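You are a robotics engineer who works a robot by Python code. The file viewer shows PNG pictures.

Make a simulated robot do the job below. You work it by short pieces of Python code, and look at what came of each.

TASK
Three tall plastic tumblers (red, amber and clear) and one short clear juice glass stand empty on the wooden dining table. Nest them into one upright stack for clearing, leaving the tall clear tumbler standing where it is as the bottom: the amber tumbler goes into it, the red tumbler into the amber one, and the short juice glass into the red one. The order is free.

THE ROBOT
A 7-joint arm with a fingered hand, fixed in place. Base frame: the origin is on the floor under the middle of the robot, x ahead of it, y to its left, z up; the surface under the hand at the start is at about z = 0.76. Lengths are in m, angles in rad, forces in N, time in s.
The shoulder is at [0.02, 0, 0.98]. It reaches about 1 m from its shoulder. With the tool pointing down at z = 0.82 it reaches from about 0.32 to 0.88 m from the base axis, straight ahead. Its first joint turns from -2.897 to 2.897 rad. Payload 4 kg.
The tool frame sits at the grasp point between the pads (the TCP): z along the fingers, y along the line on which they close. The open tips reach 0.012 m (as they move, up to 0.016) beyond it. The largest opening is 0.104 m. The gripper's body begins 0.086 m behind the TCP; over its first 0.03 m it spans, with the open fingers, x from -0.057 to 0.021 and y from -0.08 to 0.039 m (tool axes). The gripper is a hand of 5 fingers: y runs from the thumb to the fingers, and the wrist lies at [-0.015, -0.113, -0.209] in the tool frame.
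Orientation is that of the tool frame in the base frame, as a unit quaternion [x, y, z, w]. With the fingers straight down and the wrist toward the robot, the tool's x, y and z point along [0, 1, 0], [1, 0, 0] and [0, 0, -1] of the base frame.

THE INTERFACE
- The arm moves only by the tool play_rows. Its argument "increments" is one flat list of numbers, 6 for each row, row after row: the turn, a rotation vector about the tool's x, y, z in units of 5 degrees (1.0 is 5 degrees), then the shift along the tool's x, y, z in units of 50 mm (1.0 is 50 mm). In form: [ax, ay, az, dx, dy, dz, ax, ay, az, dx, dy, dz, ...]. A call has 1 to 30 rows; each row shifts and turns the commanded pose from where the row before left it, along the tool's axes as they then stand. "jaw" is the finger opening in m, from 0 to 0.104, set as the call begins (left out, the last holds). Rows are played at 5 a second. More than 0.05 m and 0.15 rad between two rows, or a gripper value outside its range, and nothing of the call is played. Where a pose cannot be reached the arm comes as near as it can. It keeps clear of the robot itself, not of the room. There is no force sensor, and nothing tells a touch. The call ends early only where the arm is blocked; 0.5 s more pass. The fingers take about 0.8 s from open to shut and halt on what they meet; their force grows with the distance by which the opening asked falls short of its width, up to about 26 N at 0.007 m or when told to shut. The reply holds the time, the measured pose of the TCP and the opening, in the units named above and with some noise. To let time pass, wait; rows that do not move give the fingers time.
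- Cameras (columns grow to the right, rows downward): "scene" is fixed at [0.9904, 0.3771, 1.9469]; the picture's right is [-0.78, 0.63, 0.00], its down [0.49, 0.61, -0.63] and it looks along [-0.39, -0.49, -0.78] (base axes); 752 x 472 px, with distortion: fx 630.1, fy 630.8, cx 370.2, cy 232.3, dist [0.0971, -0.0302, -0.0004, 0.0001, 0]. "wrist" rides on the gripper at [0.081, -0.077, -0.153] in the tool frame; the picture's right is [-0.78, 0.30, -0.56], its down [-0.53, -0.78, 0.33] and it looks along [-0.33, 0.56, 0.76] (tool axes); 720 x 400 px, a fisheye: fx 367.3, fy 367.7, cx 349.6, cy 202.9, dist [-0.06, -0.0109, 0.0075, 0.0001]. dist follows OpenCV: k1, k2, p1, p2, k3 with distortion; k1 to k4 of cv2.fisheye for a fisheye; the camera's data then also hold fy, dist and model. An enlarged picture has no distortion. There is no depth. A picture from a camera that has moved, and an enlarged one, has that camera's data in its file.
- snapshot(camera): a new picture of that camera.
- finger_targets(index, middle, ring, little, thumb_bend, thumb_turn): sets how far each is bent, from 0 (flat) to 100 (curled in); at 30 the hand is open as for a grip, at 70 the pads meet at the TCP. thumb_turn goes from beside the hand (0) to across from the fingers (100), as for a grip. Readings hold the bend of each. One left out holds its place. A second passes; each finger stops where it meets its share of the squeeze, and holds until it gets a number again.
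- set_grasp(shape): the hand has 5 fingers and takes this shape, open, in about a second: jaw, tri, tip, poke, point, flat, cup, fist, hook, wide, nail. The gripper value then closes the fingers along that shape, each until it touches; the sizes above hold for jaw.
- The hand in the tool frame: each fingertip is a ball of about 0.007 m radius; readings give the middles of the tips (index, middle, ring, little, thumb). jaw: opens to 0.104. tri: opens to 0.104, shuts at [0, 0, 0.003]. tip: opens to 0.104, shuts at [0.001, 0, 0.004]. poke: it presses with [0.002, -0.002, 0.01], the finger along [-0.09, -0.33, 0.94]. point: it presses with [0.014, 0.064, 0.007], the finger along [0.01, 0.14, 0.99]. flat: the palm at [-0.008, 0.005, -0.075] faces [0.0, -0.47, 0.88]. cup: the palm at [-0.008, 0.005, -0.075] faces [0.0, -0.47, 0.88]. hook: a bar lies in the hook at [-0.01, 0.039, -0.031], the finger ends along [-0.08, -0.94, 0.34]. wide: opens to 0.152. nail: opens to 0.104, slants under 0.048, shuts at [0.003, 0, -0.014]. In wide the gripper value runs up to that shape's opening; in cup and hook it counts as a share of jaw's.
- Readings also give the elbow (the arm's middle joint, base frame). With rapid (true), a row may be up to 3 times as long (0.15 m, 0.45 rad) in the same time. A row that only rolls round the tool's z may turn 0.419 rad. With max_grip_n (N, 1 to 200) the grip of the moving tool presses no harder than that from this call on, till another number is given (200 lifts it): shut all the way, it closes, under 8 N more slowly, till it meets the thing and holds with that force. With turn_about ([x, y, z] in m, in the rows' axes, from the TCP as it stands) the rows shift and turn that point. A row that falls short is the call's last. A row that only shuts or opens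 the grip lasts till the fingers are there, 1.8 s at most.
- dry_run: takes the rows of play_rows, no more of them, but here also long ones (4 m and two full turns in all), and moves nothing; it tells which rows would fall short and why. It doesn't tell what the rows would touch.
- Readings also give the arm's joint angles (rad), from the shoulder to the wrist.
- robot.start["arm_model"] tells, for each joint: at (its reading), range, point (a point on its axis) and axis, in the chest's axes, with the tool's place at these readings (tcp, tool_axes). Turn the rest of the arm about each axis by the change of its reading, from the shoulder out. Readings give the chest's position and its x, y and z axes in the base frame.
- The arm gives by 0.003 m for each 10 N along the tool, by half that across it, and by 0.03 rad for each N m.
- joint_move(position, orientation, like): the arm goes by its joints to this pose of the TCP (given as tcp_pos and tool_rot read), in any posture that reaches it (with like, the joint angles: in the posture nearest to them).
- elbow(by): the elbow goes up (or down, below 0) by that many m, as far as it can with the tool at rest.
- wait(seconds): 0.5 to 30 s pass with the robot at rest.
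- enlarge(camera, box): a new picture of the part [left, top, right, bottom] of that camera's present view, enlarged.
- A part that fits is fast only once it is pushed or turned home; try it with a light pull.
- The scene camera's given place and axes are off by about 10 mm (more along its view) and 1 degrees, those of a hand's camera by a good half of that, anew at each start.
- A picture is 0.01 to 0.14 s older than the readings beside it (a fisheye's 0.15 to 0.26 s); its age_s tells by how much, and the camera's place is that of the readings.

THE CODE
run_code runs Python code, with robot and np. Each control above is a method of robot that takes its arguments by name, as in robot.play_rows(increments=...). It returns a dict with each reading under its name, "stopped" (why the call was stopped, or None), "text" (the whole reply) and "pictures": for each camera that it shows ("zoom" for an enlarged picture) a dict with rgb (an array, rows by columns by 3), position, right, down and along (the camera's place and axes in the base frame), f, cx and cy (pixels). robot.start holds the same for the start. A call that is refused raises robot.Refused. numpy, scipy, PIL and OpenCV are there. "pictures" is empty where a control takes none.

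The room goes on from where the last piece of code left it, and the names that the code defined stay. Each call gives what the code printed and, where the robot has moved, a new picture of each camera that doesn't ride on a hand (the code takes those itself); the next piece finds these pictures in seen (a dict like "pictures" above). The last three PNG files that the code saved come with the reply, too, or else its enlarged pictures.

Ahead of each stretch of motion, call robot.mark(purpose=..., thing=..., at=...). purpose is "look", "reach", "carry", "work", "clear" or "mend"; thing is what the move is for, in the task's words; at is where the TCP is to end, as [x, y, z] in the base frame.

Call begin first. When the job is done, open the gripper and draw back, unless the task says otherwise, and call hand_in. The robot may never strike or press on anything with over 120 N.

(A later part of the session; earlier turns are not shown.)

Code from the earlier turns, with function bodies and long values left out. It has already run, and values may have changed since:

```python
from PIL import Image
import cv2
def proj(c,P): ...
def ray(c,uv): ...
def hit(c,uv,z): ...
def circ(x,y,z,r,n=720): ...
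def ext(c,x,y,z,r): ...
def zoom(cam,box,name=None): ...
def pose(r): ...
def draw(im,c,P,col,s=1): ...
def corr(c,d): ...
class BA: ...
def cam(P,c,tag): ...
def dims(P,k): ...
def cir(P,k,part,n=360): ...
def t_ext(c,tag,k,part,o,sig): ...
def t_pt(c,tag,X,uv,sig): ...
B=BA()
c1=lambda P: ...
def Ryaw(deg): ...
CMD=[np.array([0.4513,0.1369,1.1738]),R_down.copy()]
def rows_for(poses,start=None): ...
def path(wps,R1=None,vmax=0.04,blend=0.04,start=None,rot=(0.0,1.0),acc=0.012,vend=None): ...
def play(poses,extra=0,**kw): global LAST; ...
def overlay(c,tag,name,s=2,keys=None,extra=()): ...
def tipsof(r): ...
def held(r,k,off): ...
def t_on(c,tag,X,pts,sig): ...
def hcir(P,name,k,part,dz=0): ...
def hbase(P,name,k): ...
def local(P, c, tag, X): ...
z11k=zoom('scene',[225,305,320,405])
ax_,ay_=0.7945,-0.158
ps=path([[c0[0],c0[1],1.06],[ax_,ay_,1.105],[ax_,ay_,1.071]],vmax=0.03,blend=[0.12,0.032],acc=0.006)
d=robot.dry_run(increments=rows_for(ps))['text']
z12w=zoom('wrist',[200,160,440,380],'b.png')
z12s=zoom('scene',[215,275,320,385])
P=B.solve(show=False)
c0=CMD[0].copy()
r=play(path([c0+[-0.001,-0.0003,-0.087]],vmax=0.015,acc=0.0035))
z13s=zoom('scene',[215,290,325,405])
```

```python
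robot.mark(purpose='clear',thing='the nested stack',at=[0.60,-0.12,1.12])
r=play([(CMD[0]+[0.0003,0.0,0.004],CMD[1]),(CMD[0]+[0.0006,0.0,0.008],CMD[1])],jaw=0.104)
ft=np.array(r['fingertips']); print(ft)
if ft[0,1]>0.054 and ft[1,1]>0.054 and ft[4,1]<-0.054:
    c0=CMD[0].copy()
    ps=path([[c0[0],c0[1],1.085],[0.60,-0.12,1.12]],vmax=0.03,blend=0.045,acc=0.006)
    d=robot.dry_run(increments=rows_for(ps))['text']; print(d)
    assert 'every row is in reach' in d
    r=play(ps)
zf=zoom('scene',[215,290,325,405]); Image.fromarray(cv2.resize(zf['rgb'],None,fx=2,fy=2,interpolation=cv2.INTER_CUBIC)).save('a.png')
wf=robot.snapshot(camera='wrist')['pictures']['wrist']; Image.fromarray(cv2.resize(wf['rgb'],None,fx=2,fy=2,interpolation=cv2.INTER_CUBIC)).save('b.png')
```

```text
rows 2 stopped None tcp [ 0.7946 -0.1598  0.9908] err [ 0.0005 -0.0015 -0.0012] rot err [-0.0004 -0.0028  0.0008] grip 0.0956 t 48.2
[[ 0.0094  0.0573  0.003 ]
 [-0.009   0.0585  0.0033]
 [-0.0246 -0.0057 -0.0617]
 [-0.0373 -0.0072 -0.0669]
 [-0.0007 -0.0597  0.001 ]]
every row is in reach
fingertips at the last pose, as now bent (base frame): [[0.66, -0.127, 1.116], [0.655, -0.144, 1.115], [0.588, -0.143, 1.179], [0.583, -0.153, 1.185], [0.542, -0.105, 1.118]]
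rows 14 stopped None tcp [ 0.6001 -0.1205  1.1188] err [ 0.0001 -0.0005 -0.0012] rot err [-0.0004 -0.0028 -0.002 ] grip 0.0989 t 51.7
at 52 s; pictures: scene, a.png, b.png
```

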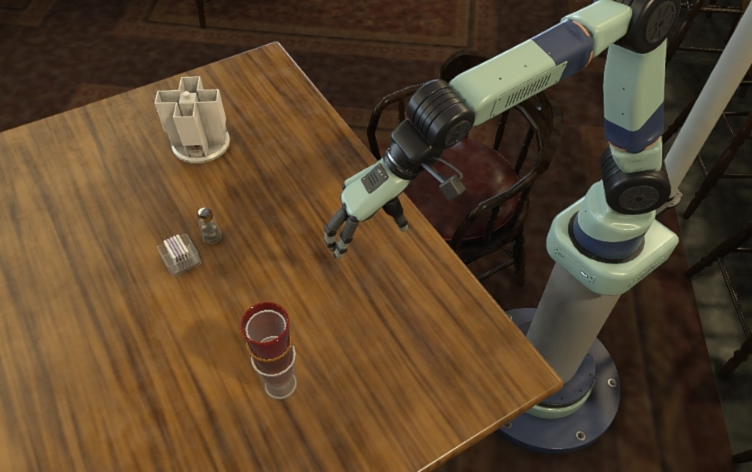

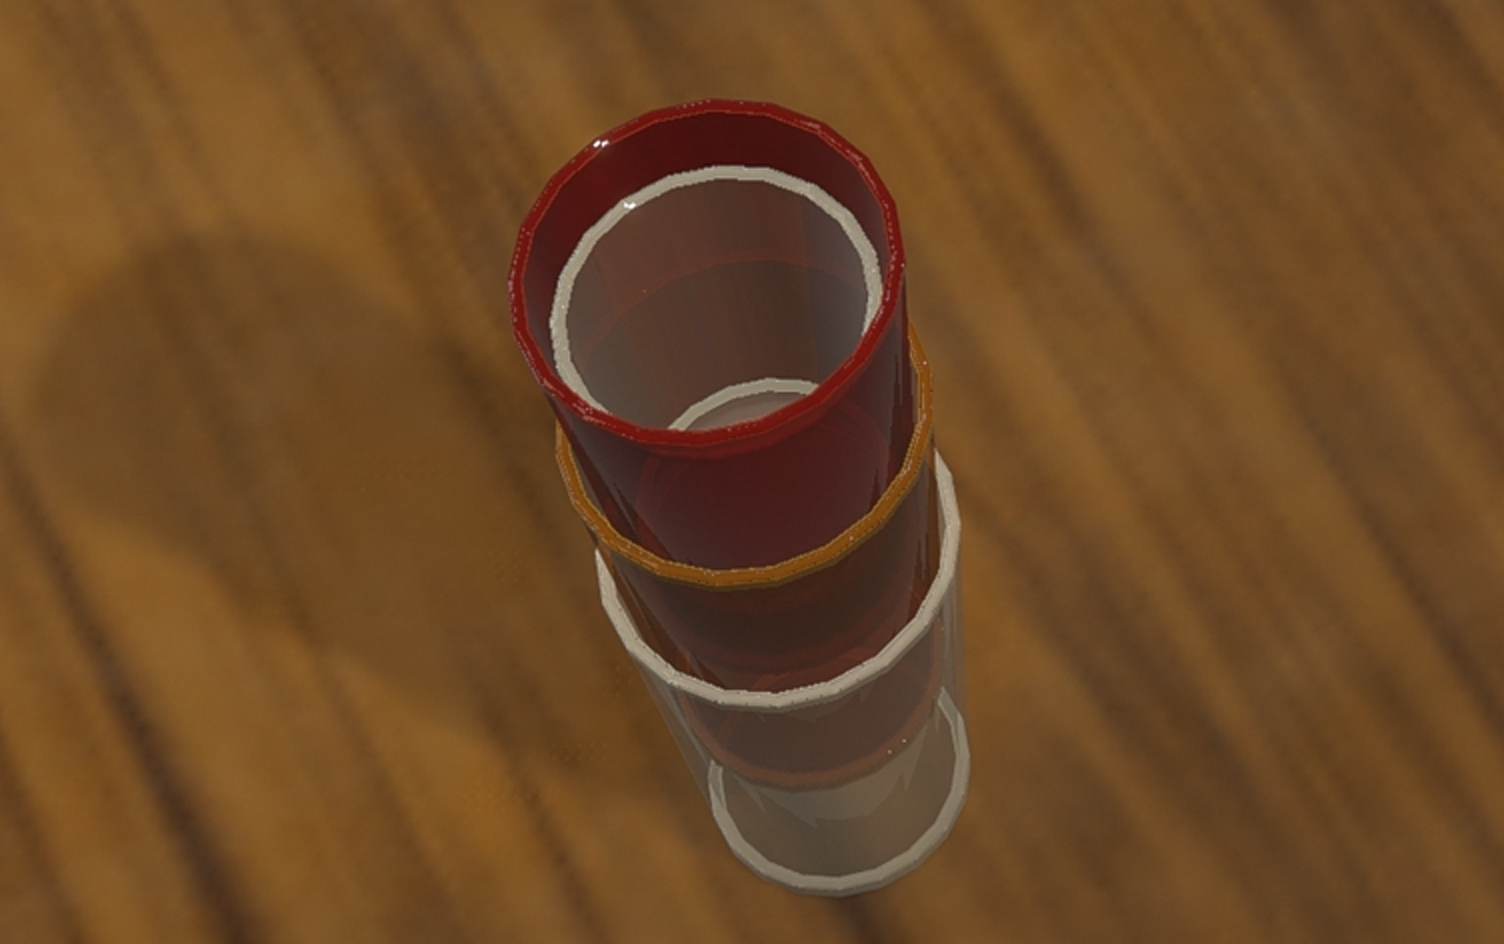

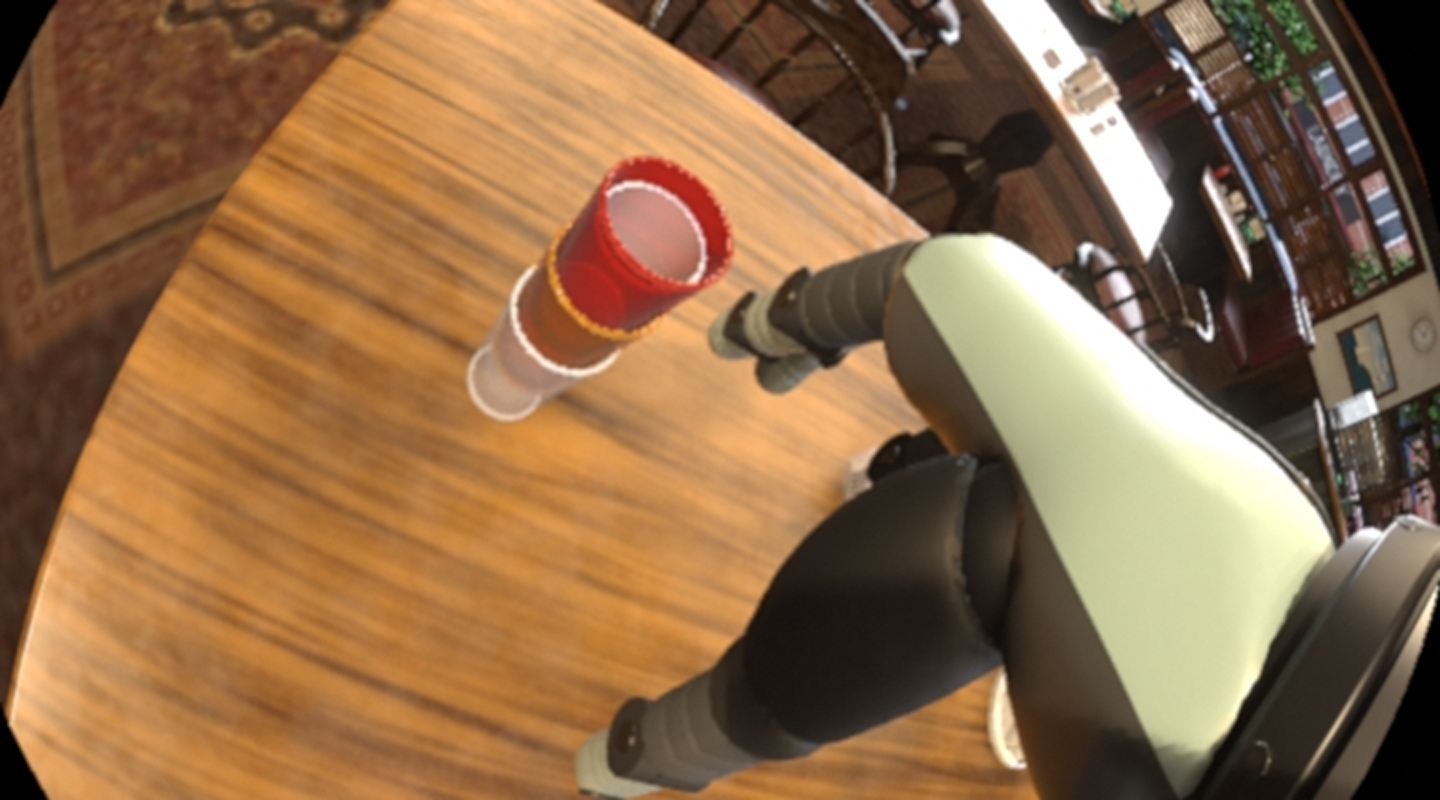

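```python
B.par('w14',np.zeros(6),[.003]*3+[.002]*3); P=B.get()
zz=zoom('wrist',[225,68,375,218],'a.png')
x,y=P['sC'][:2]; print('clear start',P['clear'],'now',x,y)
overlay(zz,'w14','b.png',s=1,extra=[circ(x,y,0.760,0.0311)]+[circ(x,y,z,0.0403) for z in (0.883,0.940,1.001)])
overlay(zf,'s','c.png',s=1,extra=[circ(x,y,0.760,0.0311)]+[circ(x,y,z,0.0403) for z in (0.883,0.940,1.001)])
```

```text
clear start [ 0.79429102 -0.15472547] now 0.7946822218652675 -0.15702503221507616
at 52 s; pictures: a.png, b.png, c.png
```

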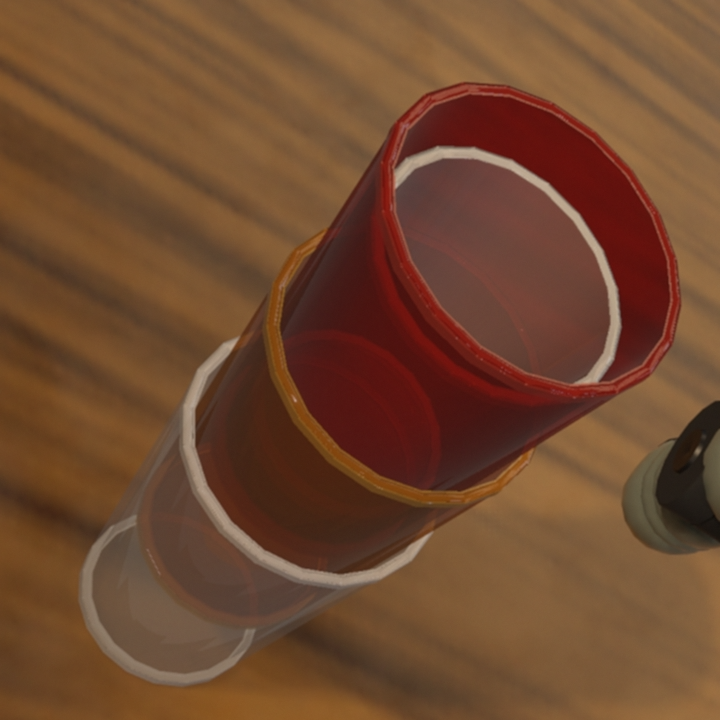

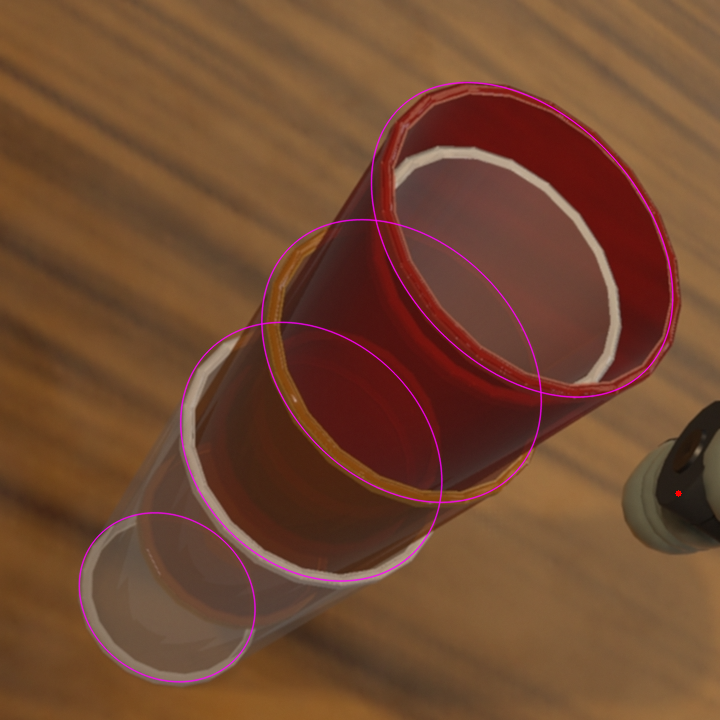

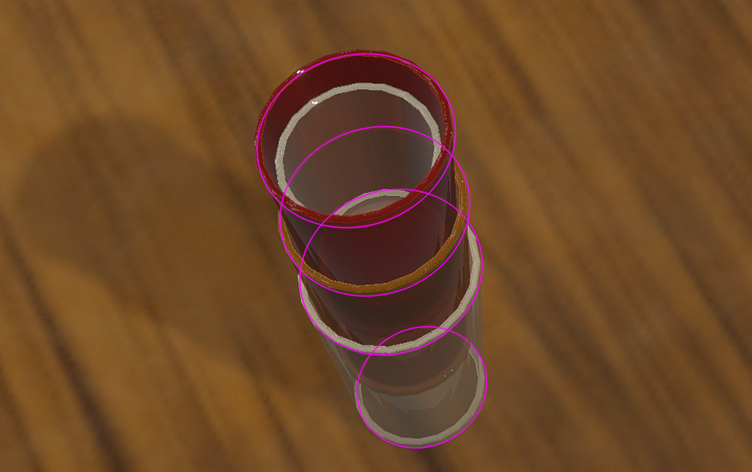

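Request:
hand_in()

```text
Handed in.
```

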